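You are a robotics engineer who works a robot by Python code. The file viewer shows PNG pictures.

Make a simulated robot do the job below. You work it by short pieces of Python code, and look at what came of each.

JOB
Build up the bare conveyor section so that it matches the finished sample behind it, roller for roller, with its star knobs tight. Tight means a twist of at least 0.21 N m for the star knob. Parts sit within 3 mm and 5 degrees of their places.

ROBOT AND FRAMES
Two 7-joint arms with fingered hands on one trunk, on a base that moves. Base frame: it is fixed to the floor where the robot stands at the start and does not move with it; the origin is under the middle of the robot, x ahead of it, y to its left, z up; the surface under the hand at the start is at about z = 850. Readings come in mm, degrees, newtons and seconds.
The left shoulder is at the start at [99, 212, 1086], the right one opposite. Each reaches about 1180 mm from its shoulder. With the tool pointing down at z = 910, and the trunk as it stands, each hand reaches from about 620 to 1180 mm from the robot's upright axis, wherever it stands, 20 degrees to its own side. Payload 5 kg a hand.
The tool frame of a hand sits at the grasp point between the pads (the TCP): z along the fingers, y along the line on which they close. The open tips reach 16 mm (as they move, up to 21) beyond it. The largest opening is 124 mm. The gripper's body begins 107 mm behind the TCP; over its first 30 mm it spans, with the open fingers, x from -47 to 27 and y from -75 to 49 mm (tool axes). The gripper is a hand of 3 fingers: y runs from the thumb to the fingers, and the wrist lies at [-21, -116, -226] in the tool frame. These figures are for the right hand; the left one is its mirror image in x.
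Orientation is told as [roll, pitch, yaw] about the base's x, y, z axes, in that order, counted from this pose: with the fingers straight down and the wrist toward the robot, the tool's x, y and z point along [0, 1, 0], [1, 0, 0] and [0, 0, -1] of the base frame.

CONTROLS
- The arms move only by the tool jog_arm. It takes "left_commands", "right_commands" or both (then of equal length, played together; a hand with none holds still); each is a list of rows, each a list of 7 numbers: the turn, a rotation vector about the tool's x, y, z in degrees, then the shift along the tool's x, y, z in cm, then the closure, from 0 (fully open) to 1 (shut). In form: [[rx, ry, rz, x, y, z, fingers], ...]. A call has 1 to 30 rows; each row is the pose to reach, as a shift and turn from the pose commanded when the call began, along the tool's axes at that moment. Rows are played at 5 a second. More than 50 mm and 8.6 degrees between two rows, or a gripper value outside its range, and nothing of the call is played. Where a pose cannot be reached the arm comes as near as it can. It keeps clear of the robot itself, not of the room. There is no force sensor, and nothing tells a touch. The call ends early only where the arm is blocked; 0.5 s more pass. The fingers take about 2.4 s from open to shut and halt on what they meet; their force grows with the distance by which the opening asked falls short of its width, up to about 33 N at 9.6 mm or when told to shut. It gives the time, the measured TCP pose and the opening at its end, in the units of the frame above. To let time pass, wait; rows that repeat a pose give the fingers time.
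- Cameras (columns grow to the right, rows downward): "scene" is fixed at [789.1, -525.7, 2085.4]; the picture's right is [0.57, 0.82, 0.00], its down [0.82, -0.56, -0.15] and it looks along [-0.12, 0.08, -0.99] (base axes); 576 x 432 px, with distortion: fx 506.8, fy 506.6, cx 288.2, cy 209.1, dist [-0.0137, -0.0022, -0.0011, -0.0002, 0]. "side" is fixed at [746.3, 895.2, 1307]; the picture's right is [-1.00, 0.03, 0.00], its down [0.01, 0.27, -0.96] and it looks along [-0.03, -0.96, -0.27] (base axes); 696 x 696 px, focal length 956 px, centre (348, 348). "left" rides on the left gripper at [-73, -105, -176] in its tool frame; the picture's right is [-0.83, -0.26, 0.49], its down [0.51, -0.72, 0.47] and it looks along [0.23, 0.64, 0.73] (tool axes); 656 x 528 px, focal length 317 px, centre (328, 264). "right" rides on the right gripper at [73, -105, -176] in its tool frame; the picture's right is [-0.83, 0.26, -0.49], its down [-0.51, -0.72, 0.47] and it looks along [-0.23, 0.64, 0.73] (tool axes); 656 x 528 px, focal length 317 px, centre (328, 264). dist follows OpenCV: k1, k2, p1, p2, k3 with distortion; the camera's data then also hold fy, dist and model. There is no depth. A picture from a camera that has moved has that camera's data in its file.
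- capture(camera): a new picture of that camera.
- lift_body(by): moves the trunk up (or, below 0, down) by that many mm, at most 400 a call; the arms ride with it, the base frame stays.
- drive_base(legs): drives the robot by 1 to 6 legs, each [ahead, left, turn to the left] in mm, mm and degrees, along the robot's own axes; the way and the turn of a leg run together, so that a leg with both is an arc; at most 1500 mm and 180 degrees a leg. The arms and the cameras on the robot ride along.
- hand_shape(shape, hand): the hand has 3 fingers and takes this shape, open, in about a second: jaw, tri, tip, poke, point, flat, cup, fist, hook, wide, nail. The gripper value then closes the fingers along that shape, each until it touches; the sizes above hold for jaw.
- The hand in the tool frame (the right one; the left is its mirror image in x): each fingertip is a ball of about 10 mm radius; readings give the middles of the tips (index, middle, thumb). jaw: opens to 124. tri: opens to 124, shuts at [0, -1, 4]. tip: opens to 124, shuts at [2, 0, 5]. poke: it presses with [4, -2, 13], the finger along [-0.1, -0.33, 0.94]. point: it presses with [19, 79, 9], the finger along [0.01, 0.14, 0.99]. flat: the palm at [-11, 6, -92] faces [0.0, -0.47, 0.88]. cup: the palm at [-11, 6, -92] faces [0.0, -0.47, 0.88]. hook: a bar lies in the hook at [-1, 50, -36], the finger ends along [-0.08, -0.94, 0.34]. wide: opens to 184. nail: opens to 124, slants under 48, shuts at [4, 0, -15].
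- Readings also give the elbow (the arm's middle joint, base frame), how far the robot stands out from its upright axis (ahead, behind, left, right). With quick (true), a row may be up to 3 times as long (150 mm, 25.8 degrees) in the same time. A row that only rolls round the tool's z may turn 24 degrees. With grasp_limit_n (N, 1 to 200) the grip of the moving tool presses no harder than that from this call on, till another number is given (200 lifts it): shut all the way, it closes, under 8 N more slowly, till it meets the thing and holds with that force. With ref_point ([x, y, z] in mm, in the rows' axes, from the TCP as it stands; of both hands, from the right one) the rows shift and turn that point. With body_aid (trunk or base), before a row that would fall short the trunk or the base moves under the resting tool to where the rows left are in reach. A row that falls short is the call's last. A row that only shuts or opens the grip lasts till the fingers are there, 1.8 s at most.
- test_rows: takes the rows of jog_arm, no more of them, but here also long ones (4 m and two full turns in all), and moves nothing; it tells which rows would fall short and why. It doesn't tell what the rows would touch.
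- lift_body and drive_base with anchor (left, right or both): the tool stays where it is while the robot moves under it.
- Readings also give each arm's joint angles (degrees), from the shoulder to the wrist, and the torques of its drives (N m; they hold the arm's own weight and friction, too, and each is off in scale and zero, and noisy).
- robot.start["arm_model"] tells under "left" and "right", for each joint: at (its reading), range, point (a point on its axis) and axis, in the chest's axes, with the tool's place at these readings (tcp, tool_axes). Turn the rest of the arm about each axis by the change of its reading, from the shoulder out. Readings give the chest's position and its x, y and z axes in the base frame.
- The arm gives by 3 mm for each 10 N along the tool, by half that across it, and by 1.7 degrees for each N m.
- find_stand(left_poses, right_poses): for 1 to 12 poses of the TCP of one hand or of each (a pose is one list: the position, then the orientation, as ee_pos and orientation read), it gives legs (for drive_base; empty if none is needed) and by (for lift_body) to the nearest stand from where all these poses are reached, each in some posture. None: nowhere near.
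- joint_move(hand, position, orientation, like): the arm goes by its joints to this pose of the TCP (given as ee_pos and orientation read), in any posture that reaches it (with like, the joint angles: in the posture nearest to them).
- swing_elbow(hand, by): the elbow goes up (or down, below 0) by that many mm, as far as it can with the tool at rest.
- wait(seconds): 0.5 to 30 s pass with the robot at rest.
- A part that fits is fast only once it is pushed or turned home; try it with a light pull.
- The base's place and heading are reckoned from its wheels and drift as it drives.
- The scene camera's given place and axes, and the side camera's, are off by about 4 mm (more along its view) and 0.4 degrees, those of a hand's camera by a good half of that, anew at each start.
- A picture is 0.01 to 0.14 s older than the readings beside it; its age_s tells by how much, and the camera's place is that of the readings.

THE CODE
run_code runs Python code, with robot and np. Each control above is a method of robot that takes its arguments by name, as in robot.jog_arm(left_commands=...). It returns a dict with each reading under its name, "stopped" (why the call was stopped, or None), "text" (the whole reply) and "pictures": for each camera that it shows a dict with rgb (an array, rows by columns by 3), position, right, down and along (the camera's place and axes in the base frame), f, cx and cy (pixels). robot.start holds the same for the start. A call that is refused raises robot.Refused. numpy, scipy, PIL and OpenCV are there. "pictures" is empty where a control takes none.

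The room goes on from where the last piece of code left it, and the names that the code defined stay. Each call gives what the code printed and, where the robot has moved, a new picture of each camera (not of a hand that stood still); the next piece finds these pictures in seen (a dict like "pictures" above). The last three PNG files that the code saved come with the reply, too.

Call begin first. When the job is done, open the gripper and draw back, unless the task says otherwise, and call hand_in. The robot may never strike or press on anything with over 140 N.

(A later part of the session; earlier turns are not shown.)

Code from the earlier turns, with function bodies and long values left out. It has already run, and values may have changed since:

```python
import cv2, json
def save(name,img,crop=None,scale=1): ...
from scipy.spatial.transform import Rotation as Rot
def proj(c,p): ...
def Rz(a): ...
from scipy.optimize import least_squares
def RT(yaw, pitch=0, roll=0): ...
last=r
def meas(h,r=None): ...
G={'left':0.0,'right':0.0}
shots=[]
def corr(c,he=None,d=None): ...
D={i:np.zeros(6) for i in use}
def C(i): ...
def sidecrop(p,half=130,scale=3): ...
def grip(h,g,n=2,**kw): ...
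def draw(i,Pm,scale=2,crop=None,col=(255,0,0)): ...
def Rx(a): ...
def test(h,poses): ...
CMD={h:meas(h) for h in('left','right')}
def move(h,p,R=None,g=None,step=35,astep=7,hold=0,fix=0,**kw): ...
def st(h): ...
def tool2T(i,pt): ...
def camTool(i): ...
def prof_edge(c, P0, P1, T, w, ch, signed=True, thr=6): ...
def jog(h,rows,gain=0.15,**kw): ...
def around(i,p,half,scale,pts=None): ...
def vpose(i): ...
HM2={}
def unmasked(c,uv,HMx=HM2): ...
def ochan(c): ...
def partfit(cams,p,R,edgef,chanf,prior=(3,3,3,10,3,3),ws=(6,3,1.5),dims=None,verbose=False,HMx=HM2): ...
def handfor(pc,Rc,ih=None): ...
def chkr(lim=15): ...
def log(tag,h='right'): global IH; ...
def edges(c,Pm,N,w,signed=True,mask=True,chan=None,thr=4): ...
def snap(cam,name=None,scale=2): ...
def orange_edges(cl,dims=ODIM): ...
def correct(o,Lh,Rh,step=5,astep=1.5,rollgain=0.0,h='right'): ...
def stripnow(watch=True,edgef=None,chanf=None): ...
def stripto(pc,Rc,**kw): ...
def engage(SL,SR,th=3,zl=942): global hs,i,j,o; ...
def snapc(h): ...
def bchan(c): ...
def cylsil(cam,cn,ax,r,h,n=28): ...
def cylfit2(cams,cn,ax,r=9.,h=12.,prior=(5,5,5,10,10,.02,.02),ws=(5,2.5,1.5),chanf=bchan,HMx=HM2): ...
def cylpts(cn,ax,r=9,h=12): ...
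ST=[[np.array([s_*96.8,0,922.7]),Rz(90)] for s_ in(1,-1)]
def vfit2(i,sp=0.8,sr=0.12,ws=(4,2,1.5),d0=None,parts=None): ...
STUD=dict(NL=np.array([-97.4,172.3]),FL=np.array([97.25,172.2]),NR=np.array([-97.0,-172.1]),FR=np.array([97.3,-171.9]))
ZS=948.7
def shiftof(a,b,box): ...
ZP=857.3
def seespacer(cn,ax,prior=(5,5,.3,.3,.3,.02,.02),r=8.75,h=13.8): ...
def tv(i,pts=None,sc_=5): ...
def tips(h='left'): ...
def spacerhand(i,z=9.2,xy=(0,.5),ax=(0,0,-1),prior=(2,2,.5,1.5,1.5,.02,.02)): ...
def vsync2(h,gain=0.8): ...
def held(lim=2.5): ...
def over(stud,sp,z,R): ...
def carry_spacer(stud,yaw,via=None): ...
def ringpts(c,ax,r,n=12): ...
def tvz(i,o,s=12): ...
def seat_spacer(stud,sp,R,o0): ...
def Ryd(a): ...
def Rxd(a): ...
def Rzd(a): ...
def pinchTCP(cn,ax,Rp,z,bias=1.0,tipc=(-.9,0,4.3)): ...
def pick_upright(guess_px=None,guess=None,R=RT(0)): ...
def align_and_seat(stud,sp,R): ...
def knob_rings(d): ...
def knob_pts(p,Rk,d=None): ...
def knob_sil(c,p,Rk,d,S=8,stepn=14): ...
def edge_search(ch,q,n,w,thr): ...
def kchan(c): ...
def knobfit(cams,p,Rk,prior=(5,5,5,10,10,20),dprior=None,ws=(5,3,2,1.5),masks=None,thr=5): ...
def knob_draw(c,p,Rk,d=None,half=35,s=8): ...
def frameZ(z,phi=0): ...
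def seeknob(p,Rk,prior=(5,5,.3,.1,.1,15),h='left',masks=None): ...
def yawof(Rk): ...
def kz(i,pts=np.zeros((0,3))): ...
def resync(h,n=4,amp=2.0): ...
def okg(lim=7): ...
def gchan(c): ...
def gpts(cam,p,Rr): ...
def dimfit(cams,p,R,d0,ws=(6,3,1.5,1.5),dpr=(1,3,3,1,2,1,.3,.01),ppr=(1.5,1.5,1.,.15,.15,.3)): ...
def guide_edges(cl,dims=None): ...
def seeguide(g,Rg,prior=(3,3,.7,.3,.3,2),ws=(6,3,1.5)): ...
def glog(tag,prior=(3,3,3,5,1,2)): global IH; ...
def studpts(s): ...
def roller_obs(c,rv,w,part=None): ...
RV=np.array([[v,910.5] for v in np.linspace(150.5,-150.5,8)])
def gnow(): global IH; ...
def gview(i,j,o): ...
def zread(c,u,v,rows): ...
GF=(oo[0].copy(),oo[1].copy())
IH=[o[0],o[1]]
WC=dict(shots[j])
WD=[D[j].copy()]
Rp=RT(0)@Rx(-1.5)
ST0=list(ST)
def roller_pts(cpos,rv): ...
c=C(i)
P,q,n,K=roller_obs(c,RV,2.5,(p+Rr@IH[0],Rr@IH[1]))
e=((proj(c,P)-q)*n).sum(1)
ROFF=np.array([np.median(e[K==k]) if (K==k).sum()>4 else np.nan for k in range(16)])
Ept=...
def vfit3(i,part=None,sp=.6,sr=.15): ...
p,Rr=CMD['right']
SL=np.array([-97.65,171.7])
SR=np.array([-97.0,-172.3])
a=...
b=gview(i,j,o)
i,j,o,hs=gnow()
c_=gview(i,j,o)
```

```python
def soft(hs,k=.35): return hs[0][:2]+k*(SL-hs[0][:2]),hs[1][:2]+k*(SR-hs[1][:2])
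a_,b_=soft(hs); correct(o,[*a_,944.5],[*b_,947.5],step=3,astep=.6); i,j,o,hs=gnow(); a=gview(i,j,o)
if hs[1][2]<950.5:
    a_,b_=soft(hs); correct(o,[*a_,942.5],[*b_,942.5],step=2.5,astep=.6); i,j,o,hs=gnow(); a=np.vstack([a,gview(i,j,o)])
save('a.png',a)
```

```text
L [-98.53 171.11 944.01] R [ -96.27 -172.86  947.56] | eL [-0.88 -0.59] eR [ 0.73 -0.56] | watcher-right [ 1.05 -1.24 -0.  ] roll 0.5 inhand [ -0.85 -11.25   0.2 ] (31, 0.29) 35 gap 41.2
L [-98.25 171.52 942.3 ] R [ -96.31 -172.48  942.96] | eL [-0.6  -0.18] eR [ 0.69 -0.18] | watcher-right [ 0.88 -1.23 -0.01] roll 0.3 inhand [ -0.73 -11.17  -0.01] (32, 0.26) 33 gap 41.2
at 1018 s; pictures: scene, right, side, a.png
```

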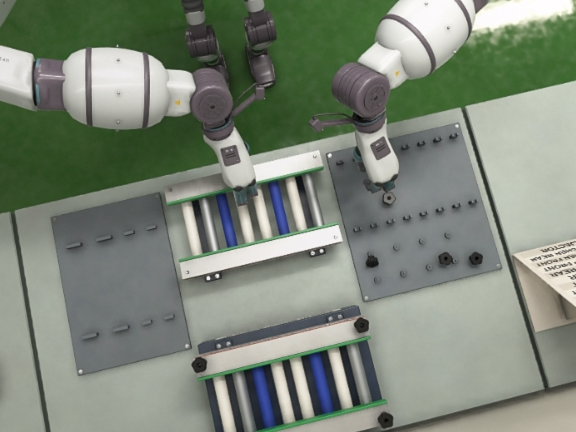

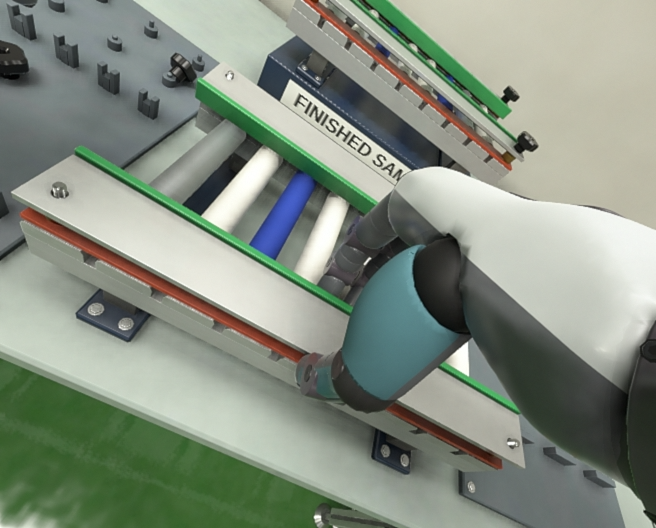

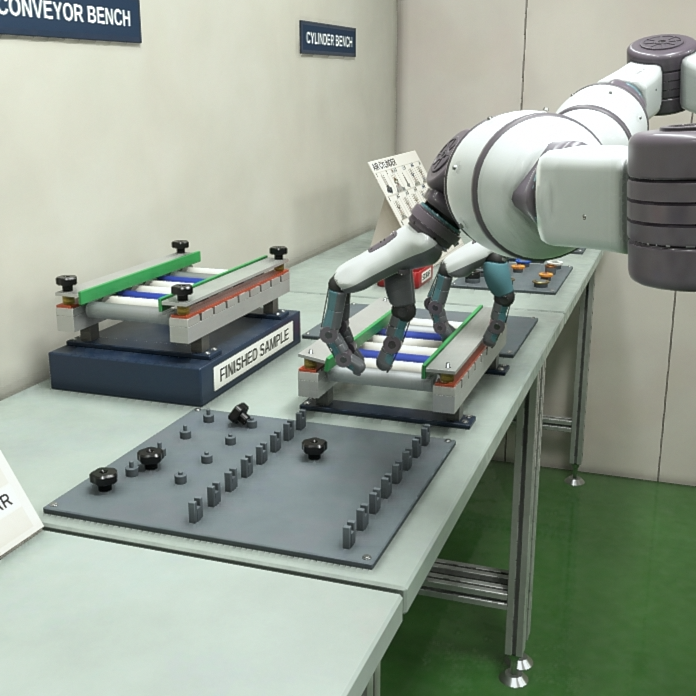

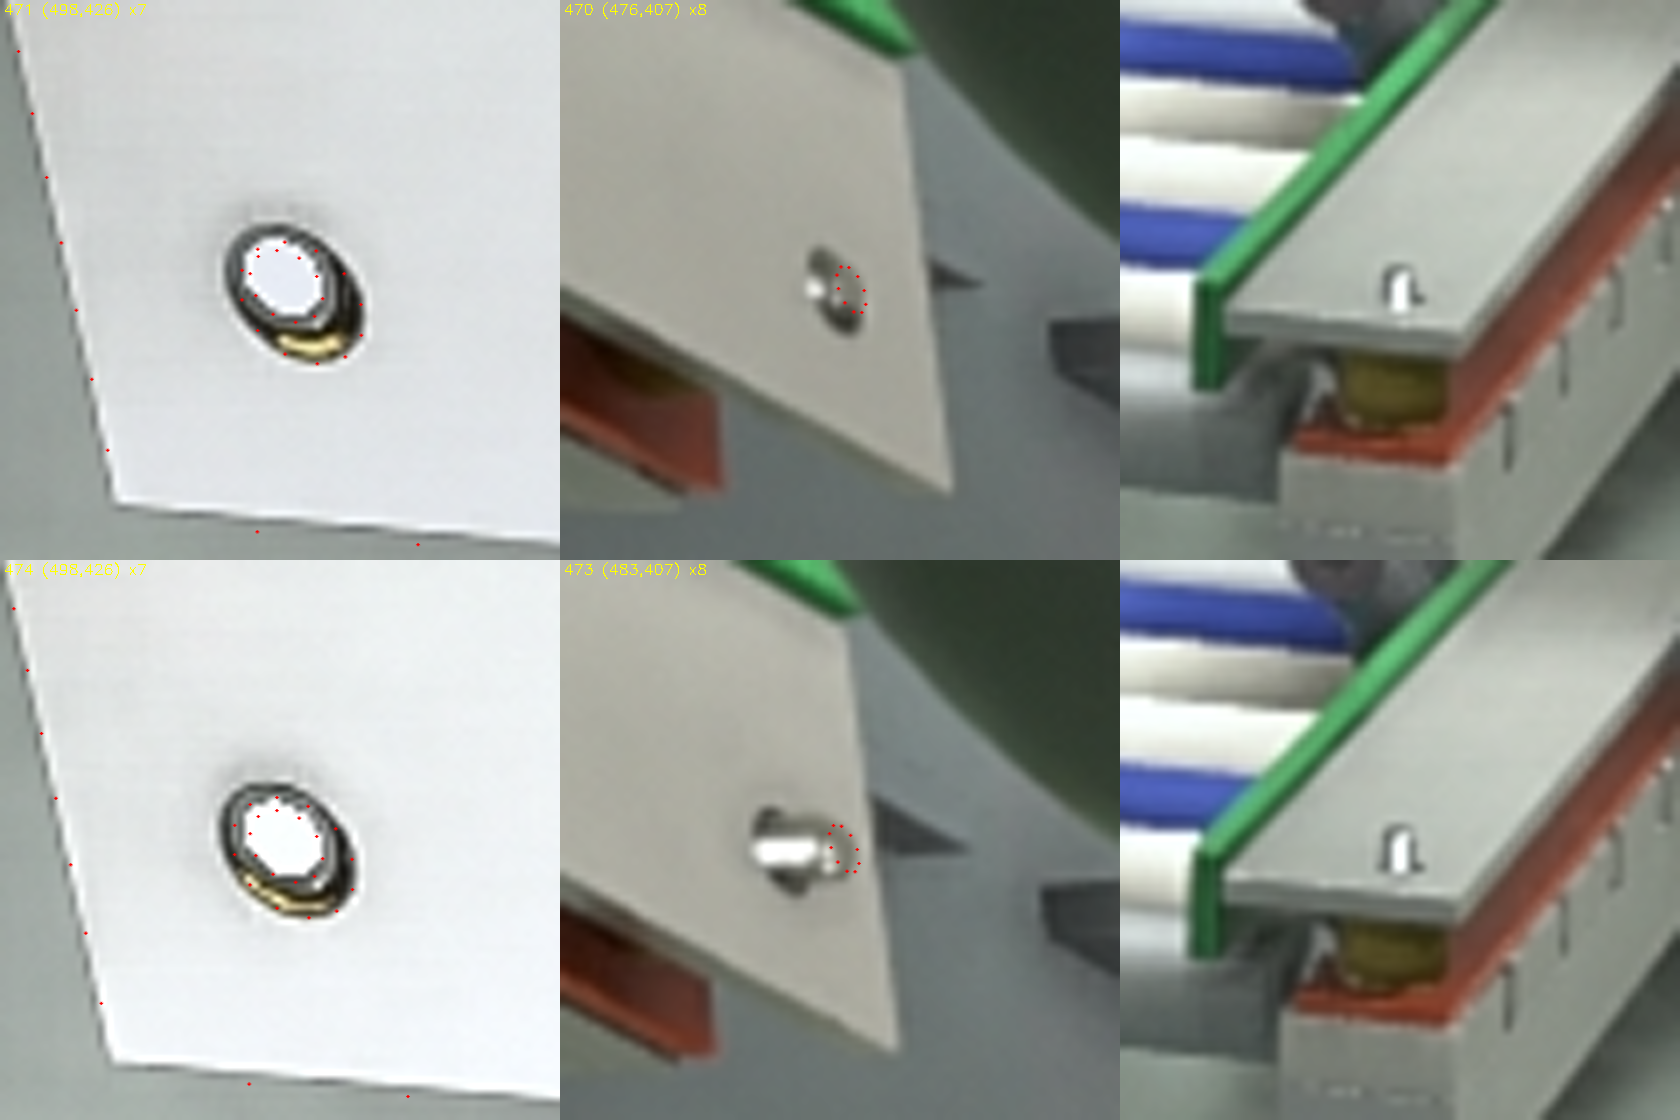

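```python
grip('right',0.55,3)
p,Rr=CMD['right']; move('right',p+[0,0,30],Rr,step=8)
move('right',p+[0,0,60],RT(0),step=15)
i=snapc('right'); j=snap('left'); D[j]=WD[0]; shots[j]['position']=WC['position']
for k in('right','down','along','pose'): shots[j][k]=WC[k]
oo=partfit([C(i),C(j)],o[0],o[1]@Rx(-8),guide_edges,gchan,prior=(1,1,3,6,1,.5),ws=(6,3,1.5)); print(oo[0],'roll',np.degrees(np.arcsin(oo[1][2,1])),'pitch',np.degrees(np.arcsin(oo[1][2,0])),oo[2:])
GN=(oo[0].copy(),oo[1].copy())
save('a.png',gview(i,j,oo))
move('right',[-60,-380,1060],RT(10),step=35)
```

```text
[-97.    -0.54 943.56] roll -8.206517016499031 pitch 0.1144042433600542 (148, 0.16)
at 1025 s; pictures: scene, right, side, a.png
```

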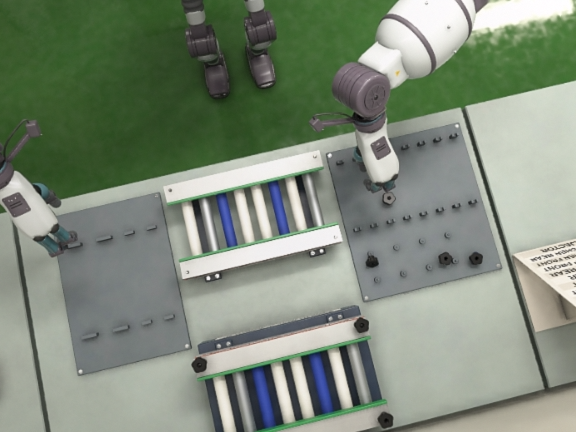

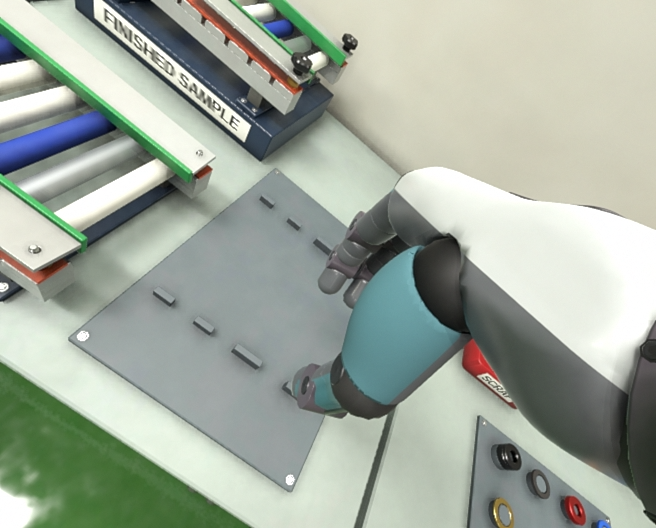

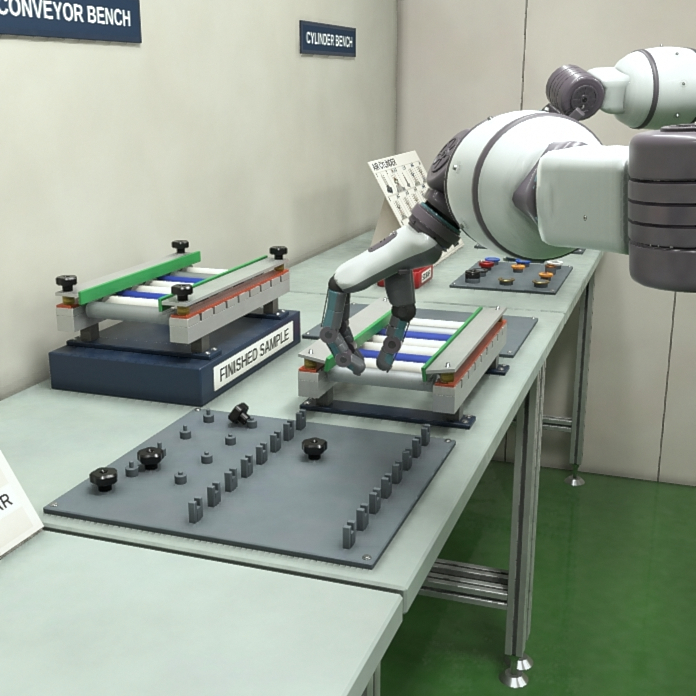

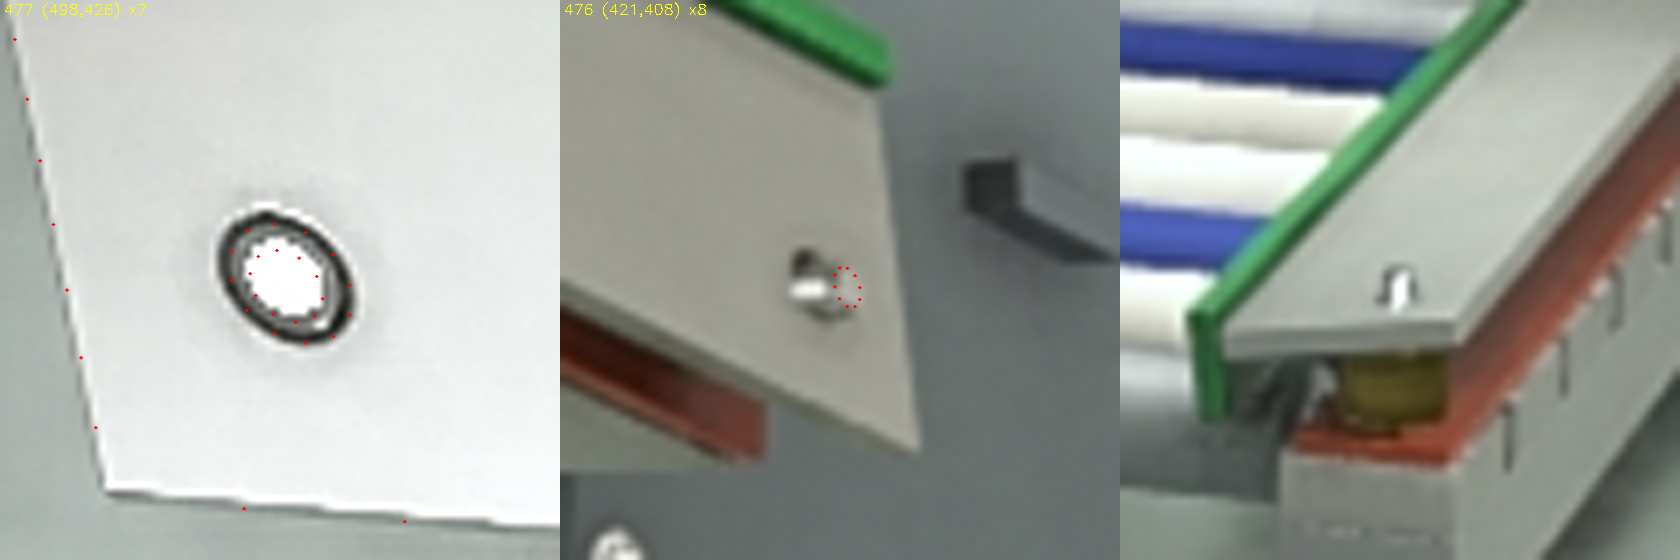

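```python
KM=np.zeros((528,656),np.uint8); cv2.fillPoly(KM,[np.array([(270,280),(296,290),(303,305),(309,322),(312,337),(325,340),(336,337),(346,343),(362,352),(362,420),(270,420)],np.int32)],1)
RK0=np.array([[0,1,0],[1,0,0],[0,0,-1.]])   # knob frame in the tool: lobe along +y, axis up
def knobhand(i,p=(0,.5,20.2),Rk=RK0,prior=(2,2,.6,1.5,1.5,6)):
    o=knobfit([camTool(i)],p,Rk,prior=prior,ws=(3,2,1.5),masks=[KM],thr=4); return o
def kdesc(o):
    return f"bottom {np.round(o[0],2)} head {np.round(o[0]+o[1][:,2]*15.7,2)} tilt {np.round(np.degrees(o[1][:2,2]),1)} spin {np.degrees(np.arctan2(o[1][0,0],o[1][1,0])):.1f} n {o[3]} e {o[4]}"
def pick_knob(pk,yaw,zt=877.5):
    R=RT(yaw); pk=np.array([pk[0],pk[1],ZP])
    grip('left',0.70,2)
    move('left',pk+R@[30,0,0]+[0,0,65],R,step=20)
    i,pk,Rk,o=seeknob(pk,Rz(yaw)); print(pk,yawof(Rk),o[3:]); a=knob_draw(camTool(i),o[0],o[1])
    assert o[3]>45 and o[4]<.4
    R=RT(yawof(Rk)); tp=np.array([pk[0],pk[1],zt])-R@np.array([0,.2,0])
    move('left',tp+[0,0,25],R,step=15)
    move('left',tp,R,step=7,gain=0); st('left')
    grip('left',1.0,4,grasp_limit_n=10); print(tips())
    move('left',tp+[0,0,7],R,step=4,gain=0); print(tips())
    i=snap('left'); o=knobhand(i,p=(0,.5,zt-ZP)); print(kdesc(o))
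    return i,o,np.hstack([a,knob_draw(camTool(i),o[0],o[1])])
move('left',[0,320,975],RT(5),step=25)
i,o,a=pick_knob((31.35,330),0.5); save('a.png',a)
for yw in (90,100,-90,-100): print(yw,test('left',[(np.array([-97,172,1000.]),RT(yw/2)),(np.array([-97,172,968.]),RT(yw))])[:120])
```

```text
[ 30.18 329.16 857.3 ] -0.5023305167914237 (67, 0.17)
left p [ 29.7 330.6 876.9] err [-0.3  1.5 -0.6] rpy [ 0.   0.  -0.4] gap 36.3 q [106  56 -93 100  51 -56  57]
(25.2, [[-12.9, 20.9, 3.5], [11.9, 22.4, 4.8], [0.1, -24.3, 3.2]])
(24.6, [[-12.9, 20.9, 3.5], [11.9, 22.4, 4.8], [-0.5, -24.4, 3.9]])
bottom [ 0.86  0.66 20.15] head [0.86 0.75 4.45] tilt [0.  0.3] spin 1.4 n 37 e 0.15
90 every row is in reach
left fingertips at the last pose, as now bent (base frame): [[600.0, -289.0, 964.0], [577.0, -279.
100 every row is in reach
left fingertips at the last pose, as now bent (base frame): [[597.0, -286.0, 964.0], [573.0, -280.
-90 every row is in reach
left fingertips at the last pose, as now bent (base frame): [[561.0, -318.0, 964.0], [584.0, -328.
-100 every row is in reach
left fingertips at the last pose, as now bent (base frame): [[559.0, -314.0, 964.0], [579.0, -329.
at 1034 s; pictures: scene, left, side, a.png
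```

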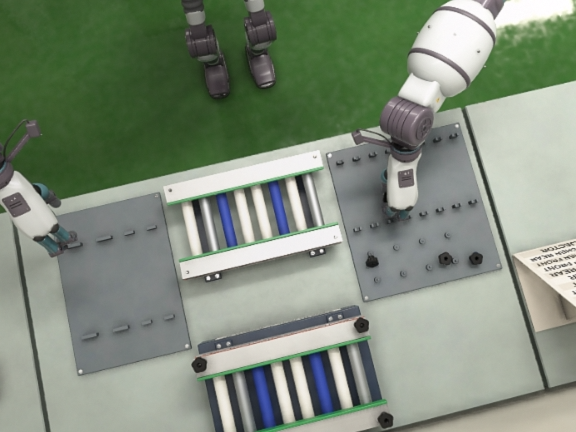

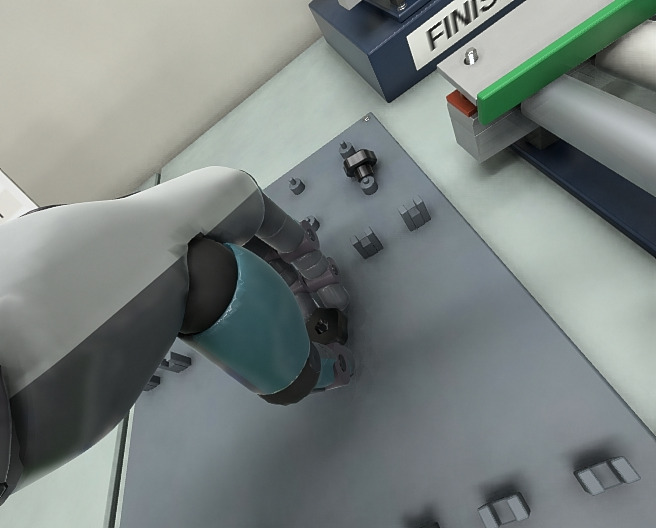

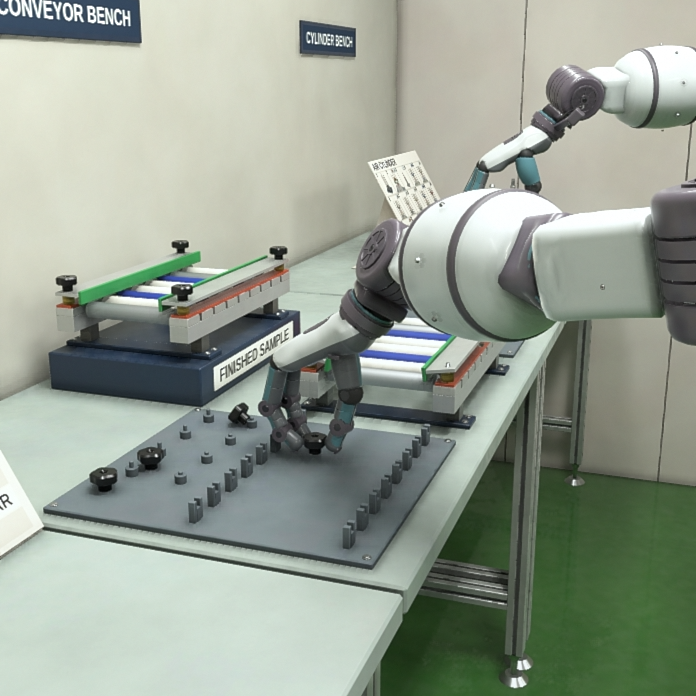

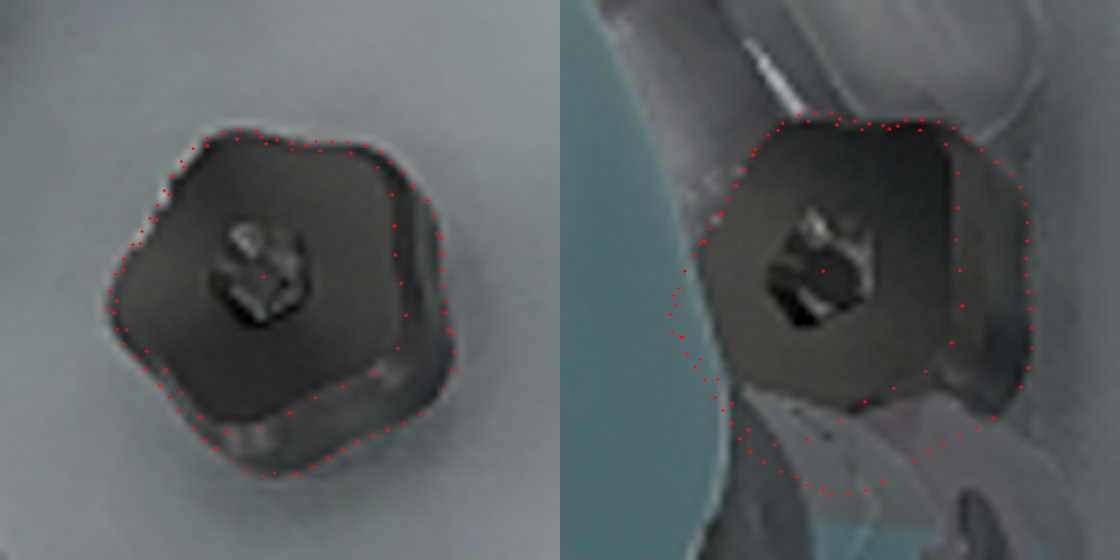

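```python
KH=o
def carry_knob(stud,yaw):
    global KH
    p,R0=CMD['left']; R=RT(yaw); s=STUD[stud]
    move('left',[p[0],p[1],915],R0,step=8); okg(20)
    move('left',[p[0],p[1],1010],R0,step=20); okg(20)
    move('left',[s[0],s[1]+30,1010],R,step=28,astep=4); okg(20)
    move('left',[s[0],s[1]+30,980],R,step=12)
    i=snapc('left'); KH=knobhand(i,KH[0],KH[1],prior=(2,2,.3,1,1,6)); print(kdesc(KH))
    return i
i=carry_knob('NL',0); R=RT(0)
def studring(s):
    t=np.linspace(0,2*np.pi,10,endpoint=False); return np.vstack([np.c_[s[0]+r*np.cos(t),s[1]+r*np.sin(t),np.full(10,z)] for r,z in((2,ZS),(3.6,943.6))])
for g in (GN,GF):
    oo=partfit([C(i)],g[0],g[1],guide_edges,gchan,prior=(1.5,1.5,1,1,.2,.2),ws=(4,2,1.5)); print(oo[0]-g[0],oo[2:])
save('a.png',np.hstack([knob_draw(camTool(i),KH[0],KH[1]),around(i,np.array([*STUD['NL'],ZS]),14,20,studring(STUD['NL']))])); st('left')
```

```text
gap 24.6; gap 24.6; gap 23.8; bottom [ 1.12  0.7  20.15] head [1.15 0.84 4.46] tilt [0.1 0.5] spin 0.1 n 35 e 0.13
[ 0.99  0.84 -0.06] (89, 0.08)
[-0.08  0.14 -0.07] (120, 0.04)
left p [-98.  202.8 980.5] err [-0.5  0.4  0.4] rpy [0.1 0.2 0.1] gap 23.8 q [112  54 -90 124  50 -77  75]
at 1039 s; pictures: scene, left, side, a.png
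```

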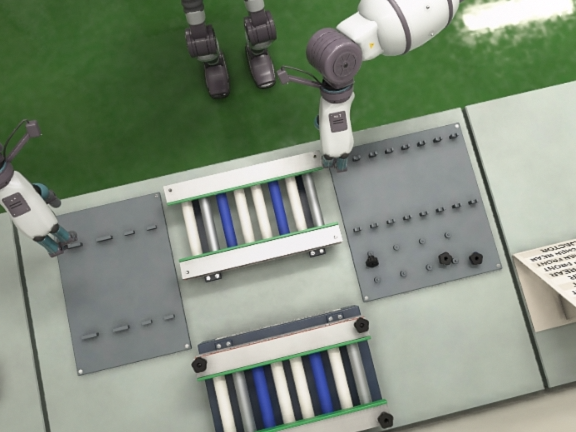

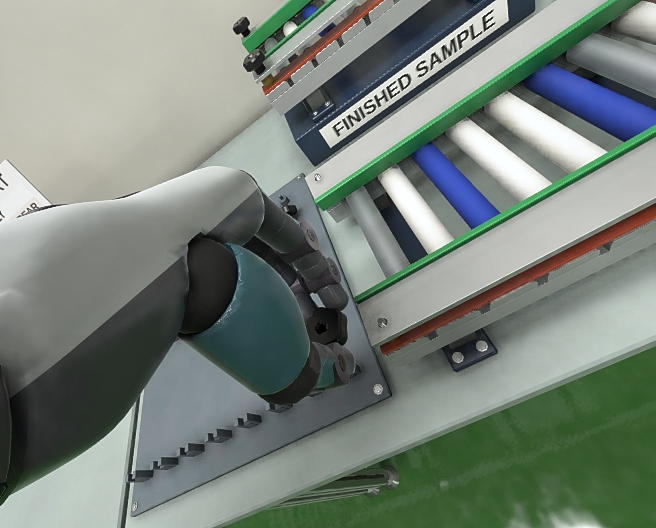

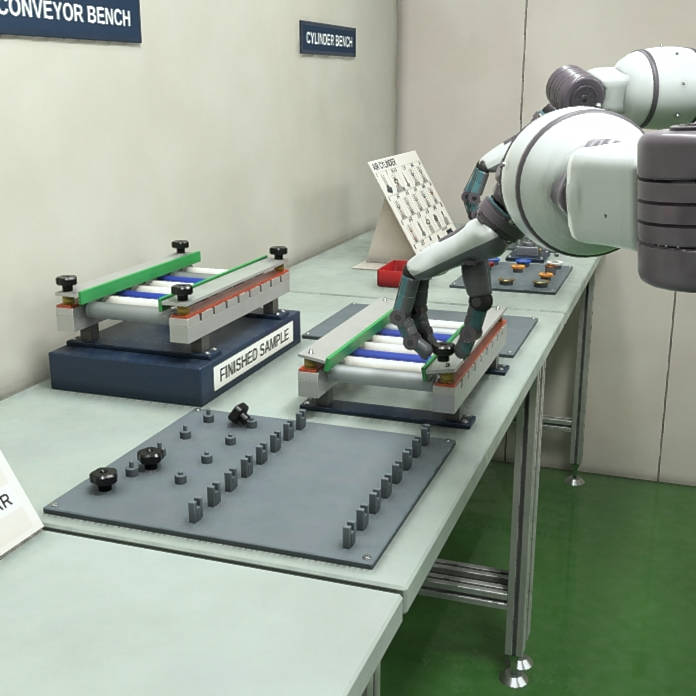

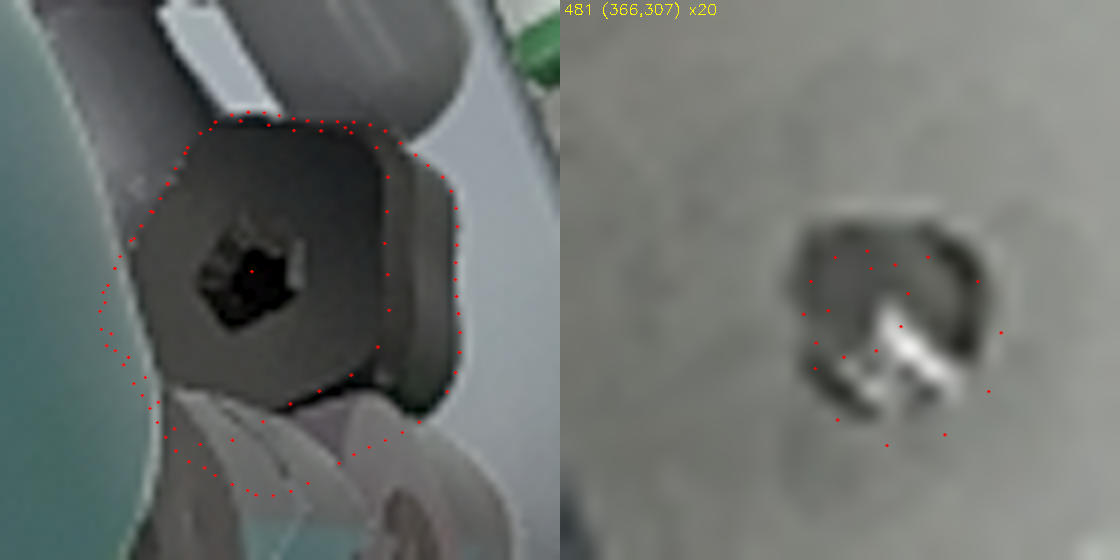

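```python
GP={'N':list(GN),'F':list(GF)}; HOFF={'NL':(0,0),'NR':(0,0),'FL':(0,-.45),'FR':(0,-.45)}
def gsync(stud,gain=.8,h='left',prior=(2,2,.7,1.5,.15,.2)):
    i=snapc(h); g=GP[stud[0]]; oo=partfit([C(i)],g[0],g[1],guide_edges,gchan,prior=prior,ws=(4,2,1.5))
    hs=[oo[0]+s_*172*oo[1][:,0] for s_ in(1,-1)]; hl=max(hs,key=lambda x:x[1]*(1 if stud[1]=='L' else -1))
    e=np.r_[np.array(STUD[stud])-HOFF[stud]-hl[:2],0]; D[i][:3]+=e; p,Rv=vpose(i); p0,Ra=CMD[h]
    print('gsync',stud,'vis-cmd',np.round(p-p0,2),'hole z',round(hl[2],1),'roll',round(np.degrees(np.arcsin(oo[1][2,1])),1),oo[2:])
    if oo[2]>=20: CMD[h]=(p0+gain*(p-p0),Ra)
    return i
def kover(stud,z,R,off=None):
    k=KH[0] if off is None else off; s=STUD[stud]; d=R@np.array([k[0],k[1],0.]); return np.array([s[0]-d[0],s[1]-d[1],z])
i=gsync('NL'); a=around(i,np.array([*STUD['NL'],ZS]),14,20,studring(STUD['NL']))
move('left',kover('NL',972,R),R,step=10)
i=gsync('NL'); KH=knobhand(i,KH[0],KH[1],prior=(2,2,.3,1,1,6)); print(kdesc(KH)); print('err',tool2T(i,KH[0])-[*STUD['NL'],ZS])
save('a.png',np.hstack([a,knob_draw(camTool(i),KH[0],KH[1]),sidecrop(np.array([*STUD['NL'],955]),28,10)])); st('left')
```

```text
gsync NL vis-cmd [-1.45  0.12  0.01] hole z 943.2 roll -8.8 (88, 0.09)
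gsync NL vis-cmd [-0.61  1.38 -0.18] hole z 943.2 roll -8.8 (73, 0.08)
bottom [ 1.07  0.65 20.16] head [1.1  0.77 4.46] tilt [0.1 0.4] spin 0.9 n 36 e 0.16
err [-0.47  1.41  2.83]
left p [-96.5 171.6 971.1] err [ 1.8 -0.7 -0.6] rpy [0.1 0.4 0.1] gap 23.8 q [112  50 -91 123  49 -78  78]
at 1041 s; pictures: scene, left, side, a.png
```

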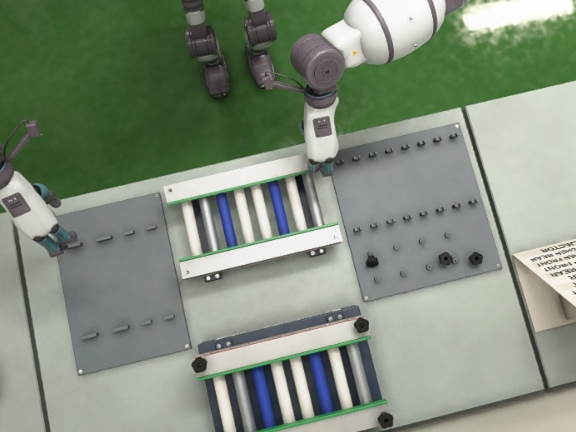

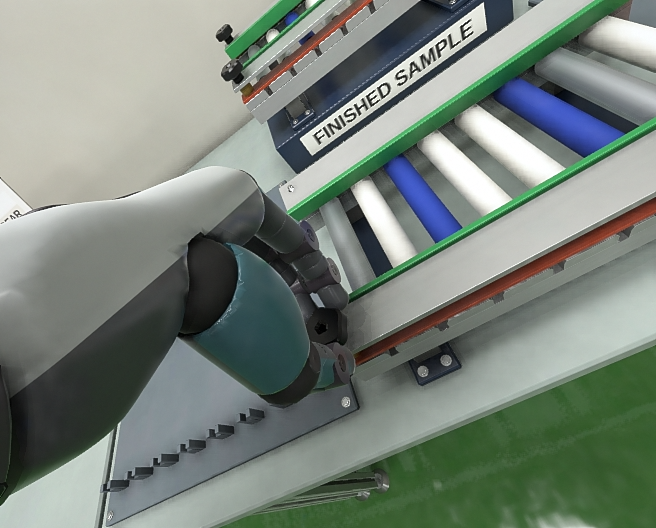

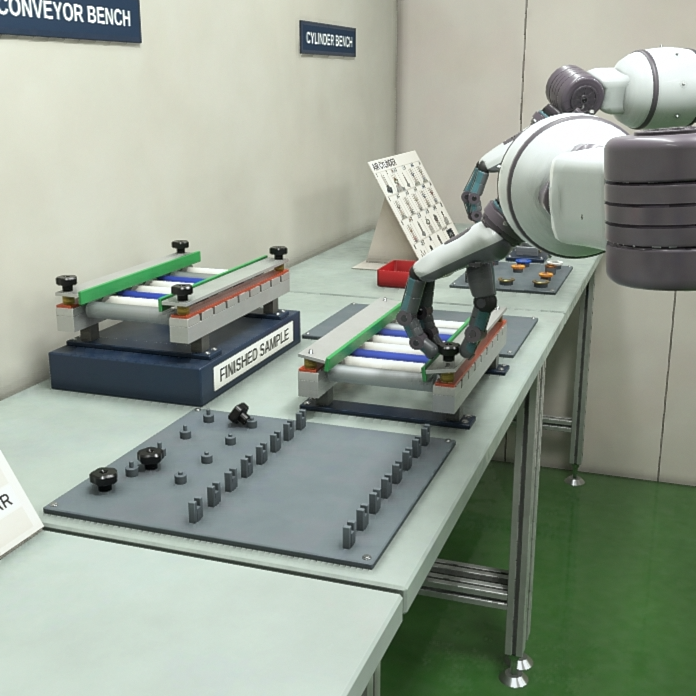

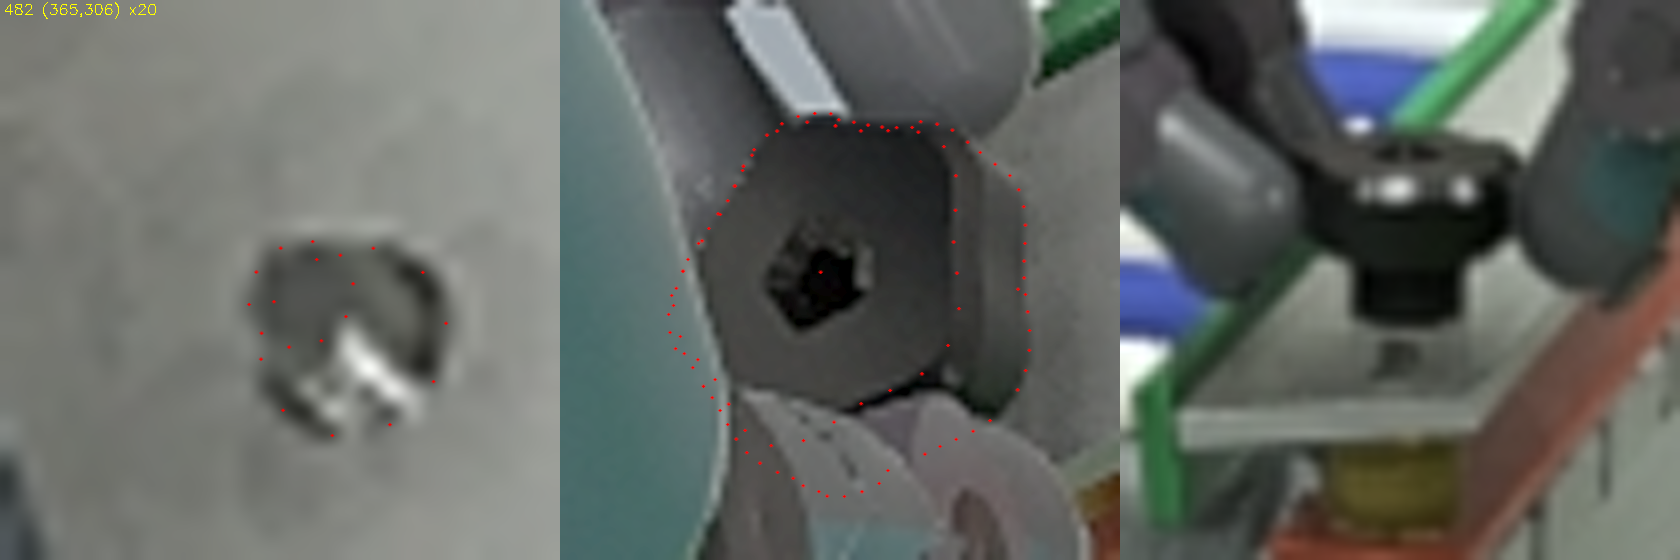

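```python
HM3={k:v.copy() for k,v in HM2.items()}; cv2.circle(HM3['left'],(328,328),30,1,-1); HM3['left']=cv2.dilate(HM3['left'],np.ones((5,5),np.uint8))
def setrefs(i):
    global REF
    REF=[]
    for k in 'NF':
        oo=partfit([C(i)],GP[k][0],GP[k][1],guide_edges,gchan,prior=(1.5,1.5,.5,1.5,.15,.2),ws=(4,2,1.5),HMx=HM3)
        if oo[2]>15: REF.append((oo[0],oo[1]))
        print('ref',k,np.round(oo[0],2),round(np.degrees(np.arcsin(oo[1][2,1])),1),oo[2:])
def vfitG(i,sp=.8,sr=.12):
    d0=D[i].copy(); d=d0.copy(); ch=gchan(shots[i])
    for w in (3,1.5):
        c=corr(shots[i],d=d); PP=[];Q=[];NN=[]
        for pp,Rr in REF:
            E=guide_edges(Rr.T@(c['position']-pp))
            for m in range(3):
                e=E[E[:,9]==m]; P0=pp+e[:,:3]@Rr.T; fr=(P0-c['position'])@c['along']>20; e=e[fr];P0=P0[fr]
                if not len(e): continue
                ok,q,n=prof_edge(c,P0,P0+e[:,3:6]@Rr.T*.3,e[:,6:9]@Rr.T,min(w,2) if m==1 else w,ch[m],True,thr=6); ok&=unmasked(c,q,HM3)
                PP.append(P0[ok]);Q.append(q[ok]);NN.append(n[ok])
        PP,Q,NN=map(np.vstack,(PP,Q,NN))
        def f(d):
            e=((proj(corr(shots[i],d=d),PP)-Q)*NN).sum(1)/0.35
            return np.r_[np.sign(e)*np.sqrt(np.log1p(e*e))*0.5,(d-d0)[:3]/sp,(d-d0)[3:]/sr]
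        d=least_squares(f,d).x
    D[i]=d; return len(PP)
def rsync(gain=.8):
    i=snapc('left'); n=vfitG(i); p,Rv=vpose(i); p0,Ra=CMD['left']; print('rsync vis-cmd',np.round(p-p0,2),n)
    CMD['left']=(p0+gain*(p-p0),Ra); return i
setrefs(482)
CMD['left']=(CMD['left'][0]-.8*np.array([-.61,1.38,-.18]),CMD['left'][1])
i=rsync(); print('err',tool2T(i,KH[0])-[*STUD['NL'],ZS])
```

```text
ref N [-97.34   0.26 943.55] -8.9 (88, 0.09)
ref F [ 96.21   0.79 944.  ] -9.0 (121, 0.04)
rsync vis-cmd [-0.42 -0.09 -0.42] 178
err [-0.29 -0.07  2.59]
at 1041 s; pictures: none, as the robot has not moved
```

```python
def kstate(tag,stud,sync=False):
    global KH
    i=snapc('left'); vfitG(i); o=knobhand(i,KH[0],KH[1],prior=(2,2,.8,1.5,1.5,8)); pv,Rv=vpose(i)
    print(tag,'cmd z',round(CMD['left'][0][2],1),'meas',np.round(meas('left')[0],1),'vis',np.round(pv,1),'knob',np.round(tool2T(i,o[0])-[*STUD[stud],ZS],2),kdesc(o),'gap',tips()[0],'tq',last['left_joint torques'])
    return i,o,np.vstack([knob_draw(camTool(i),o[0],o[1])[70:490,70:490],sidecrop(np.array([*STUD[stud],953]),21,10)])
ims=[]
off=KH[0]+[0,-.3,0]
for z in (969.3,967.5,966):
    move('left',kover('NL',z,R,off),R,step=2,gain=0); i,o,a=kstate(str(z),'NL'); ims.append(a)
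save('a.png',np.hstack(ims))
```

```text
969.3 cmd z 969.3 meas [-97.6 171.3 969. ] vis [-98.1 171.4 969. ] knob [-0.    0.08  0.11] bottom [ 1.03  0.74 20.2 ] head [1.07 0.84 4.5 ] tilt [0.2 0.3] spin 0.5 n 36 e 0.21 gap 23.8 tq [41.56, 1.88, 20.32, 0.42, -0.97, 0.31, -0.09]
967.5 cmd z 967.5 meas [-97.1 172.1 968.6] vis [-98.  171.4 967.9] knob [ 0.16  0.12 -1.03] bottom [ 0.99  0.78 20.19] head [1.05 0.84 4.49] tilt [0.2 0.2] spin 0.4 n 36 e 0.21 gap 23.8 tq [40.82, -0.81, 18.24, -1.3, -0.95, 0.17, -0.11]
966 cmd z 966.0 meas [-96.6 171.9 965.5] vis [-97.7 171.4 965.9] knob [ 0.4   0.19 -2.86] bottom [ 1.12  0.69 20.02] head [1.06 0.7  4.32] tilt [-0.2  0. ] spin 2.1 n 36 e 0.16 gap 23.8 tq [41.62, 1.11, 17.82, -1.79, -0.87, 0.06, -0.03]
at 1042 s; pictures: scene, left, side, a.png
```

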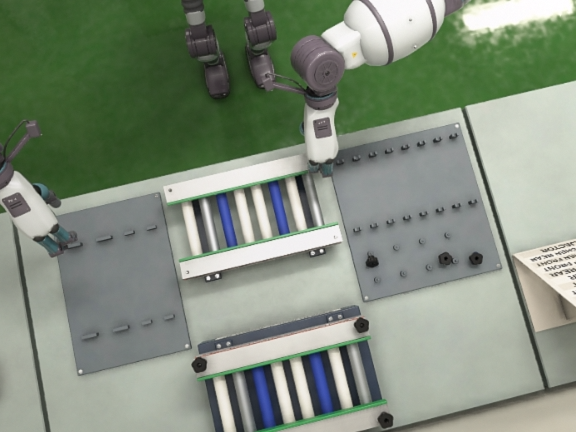

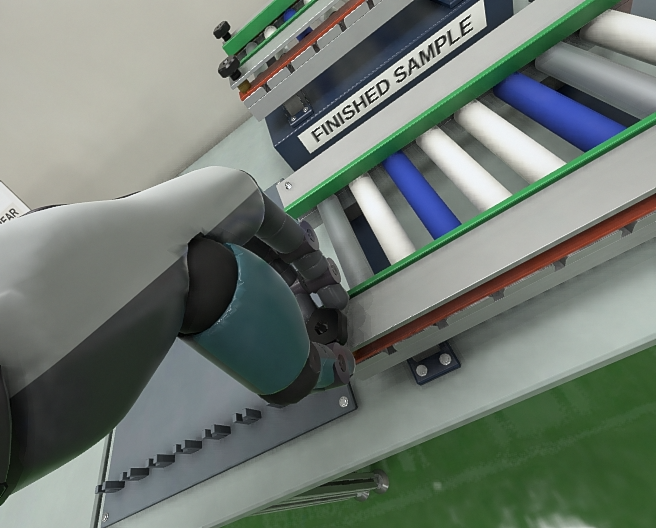

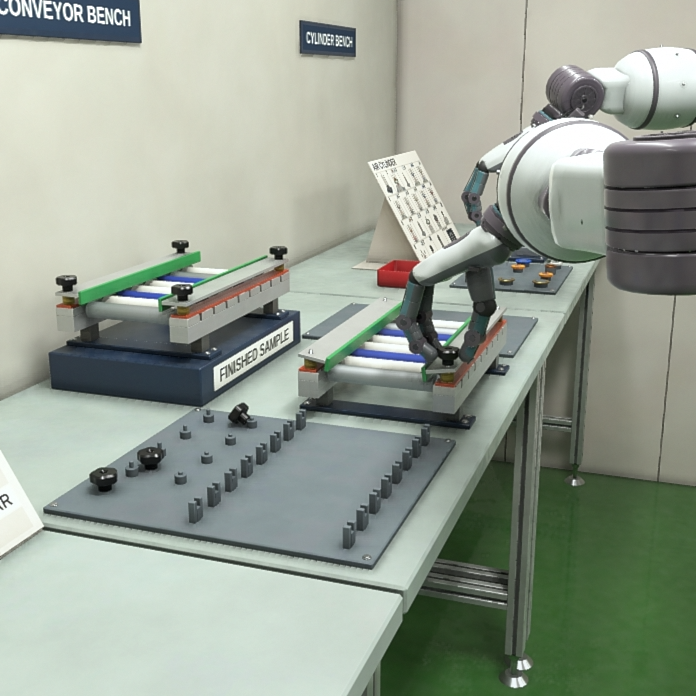

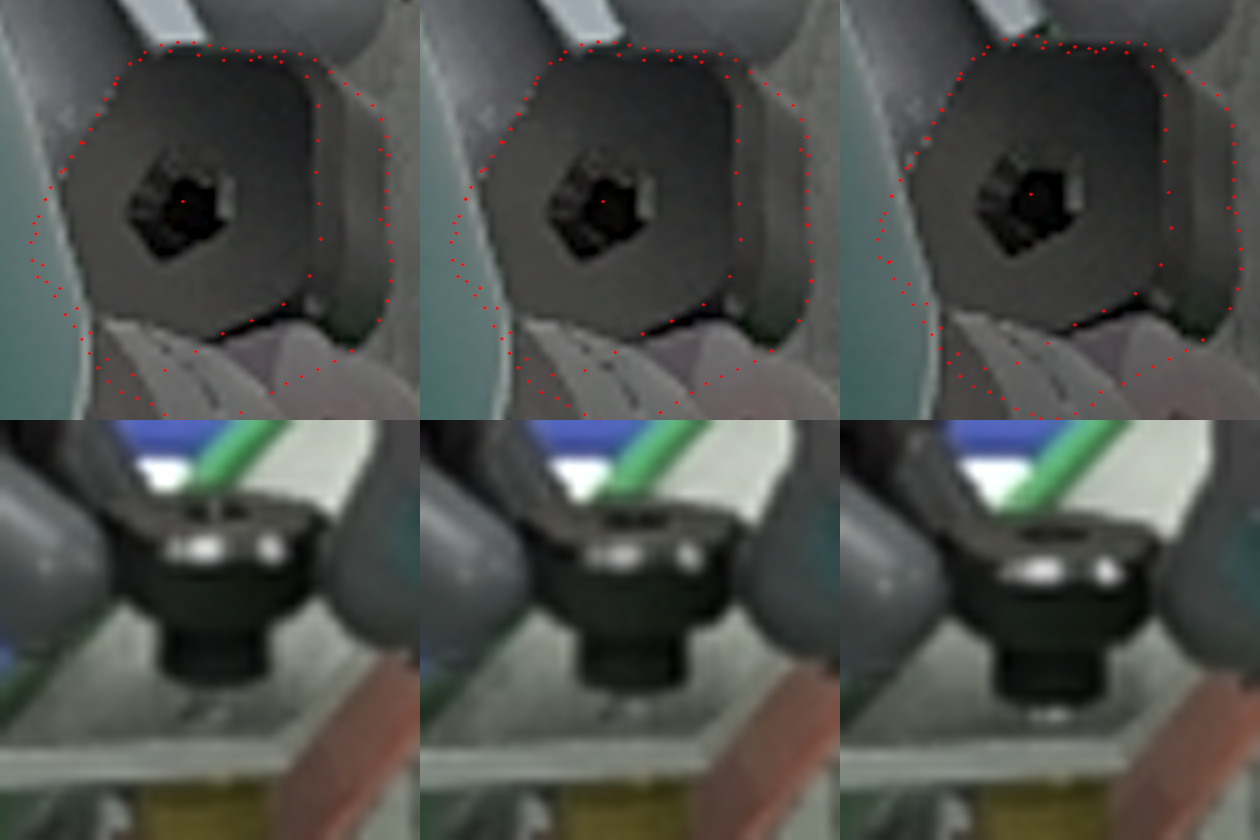

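```python
ims=[]
for z in (964.8,963.6):
    move('left',kover('NL',z,R,off),R,step=2,gain=0); i,o,a=kstate(str(z),'NL'); ims.append(a)
save('a.png',np.hstack(ims))
```

```text
964.8 cmd z 964.8 meas [-96.6 171.9 965.2] vis [-97.6 171.3 965.5] knob [ 0.64  0.22 -3.23] bottom [ 1.17  0.87 20.05] head [1.09 0.9  4.35] tilt [-0.3  0.1] spin 0.5 n 38 e 0.2 gap 23.8 tq [37.89, 0.59, 16.78, -1.23, -0.72, 0.3, 0.07]
963.6 cmd z 963.6 meas [-95.7 171.8 964.8] vis [-97.6 171.1 964.8] knob [ 1.05  0.17 -3.88] bottom [ 1.38  1.28 19.97] head [1.39 1.32 4.27] tilt [0.  0.2] spin 0.7 n 34 e 0.26 gap 24.6 tq [35.59, 1.01, 15.35, -1.49, -0.6, 0.13, -0.03]
at 1044 s; pictures: scene, side, a.png
```

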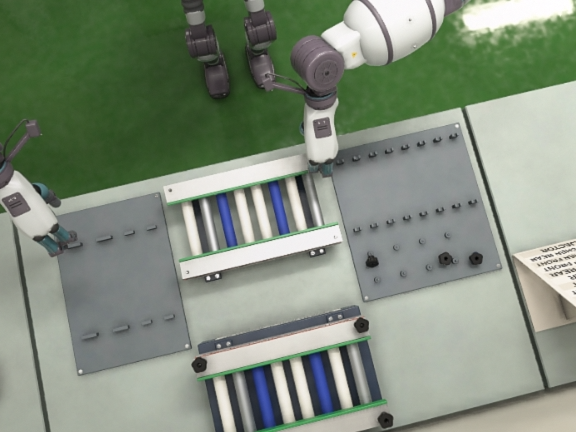

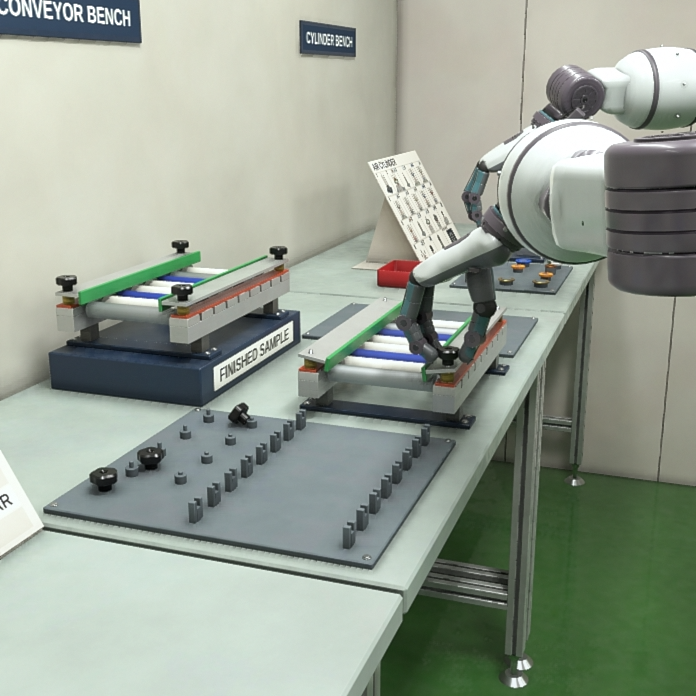

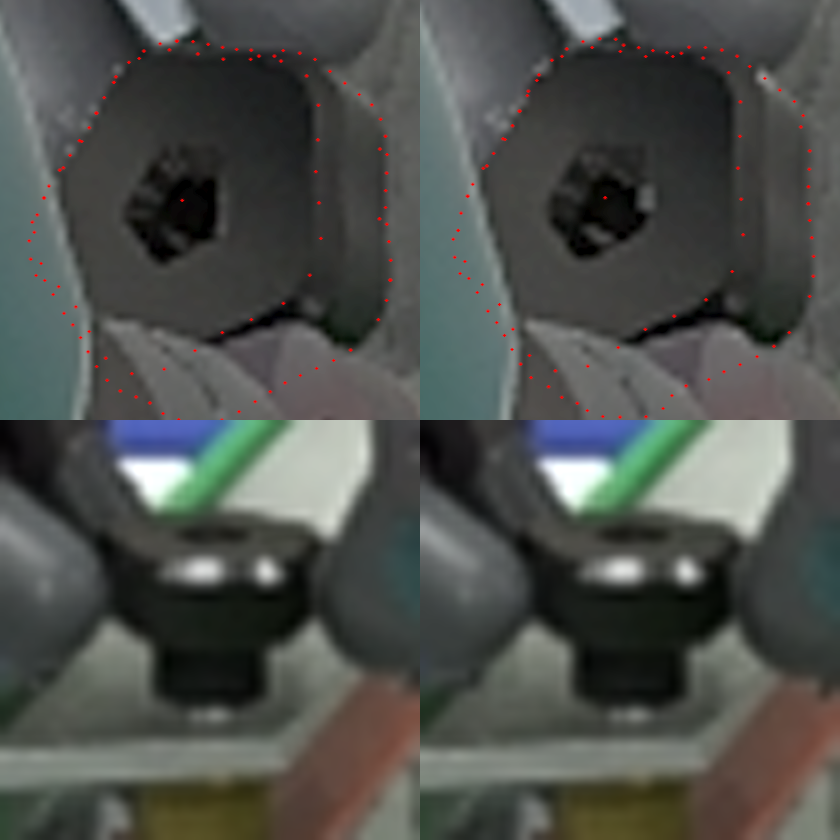

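```python
def turn(stud,y0,y1,z0,z1,off,da=8,h='left',**kw):
    p0,Ra=CMD[h]; n=int(np.ceil(abs(y1-y0)/da)); rows=[]
    for k in range(1,n+1):
        Rk_=RT(y0+(y1-y0)*k/n); p=kover(stud,z0+(z1-z0)*k/n,Rk_,off)
        rows.append(list(Rot.from_matrix(Ra.T@Rk_).as_rotvec(degrees=True))+list(Ra.T@(p-p0)/10)+[G[h]])
    r=jog(h,rows,gain=0,**kw)
    if r.get('stopped'): raise RuntimeError(r['stopped'])
    return r
off=np.array([1.1,.7,0])
move('left',kover('NL',964.8,R,off),R,step=2,gain=0)
ims=[]
turn('NL',0,-45,964.8,964.7,off,da=5); i,o,a=kstate('-45','NL'); ims.append(a)
turn('NL',-45,-90,964.7,964.5,off,da=5); i,o,a=kstate('-90','NL'); ims.append(a); st('left')
save('a.png',np.hstack(ims))
```

```text
-45 cmd z 964.7 meas [-98.  171.5 965.4] vis [-98.8 171.6 965. ] knob [ 0.55 -0.1  -3.77] bottom [ 1.78  0.91 20.08] head [1.76 1.2  4.38] tilt [-0.1  1. ] spin 2.6 n 30 e 0.26 gap 24.8 tq [37.56, 1.46, 18.48, -1.64, 0.2, 0.78, -0.16]
-90 cmd z 964.5 meas [-97.2 173.6 963.9] vis [-98.4 172.8 965.1] knob [ 0.37 -0.79 -3.67] bottom [ 1.37  1.28 20.02] head [1.39 1.31 4.32] tilt [0.1 0.1] spin 0.9 n 32 e 0.13 gap 24.6 tq [42.47, 1.59, 17.53, -1.47, 0.98, 0.54, -0.09]
left p [-97.2 173.6 963.9] err [ 1.3  0.6 -0.6] rpy [  0.    0.1 -90.2] gap 24.6 q [110  51 -88 102 111 -60 -46]
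at 1049 s; pictures: scene, left, side, a.png
```

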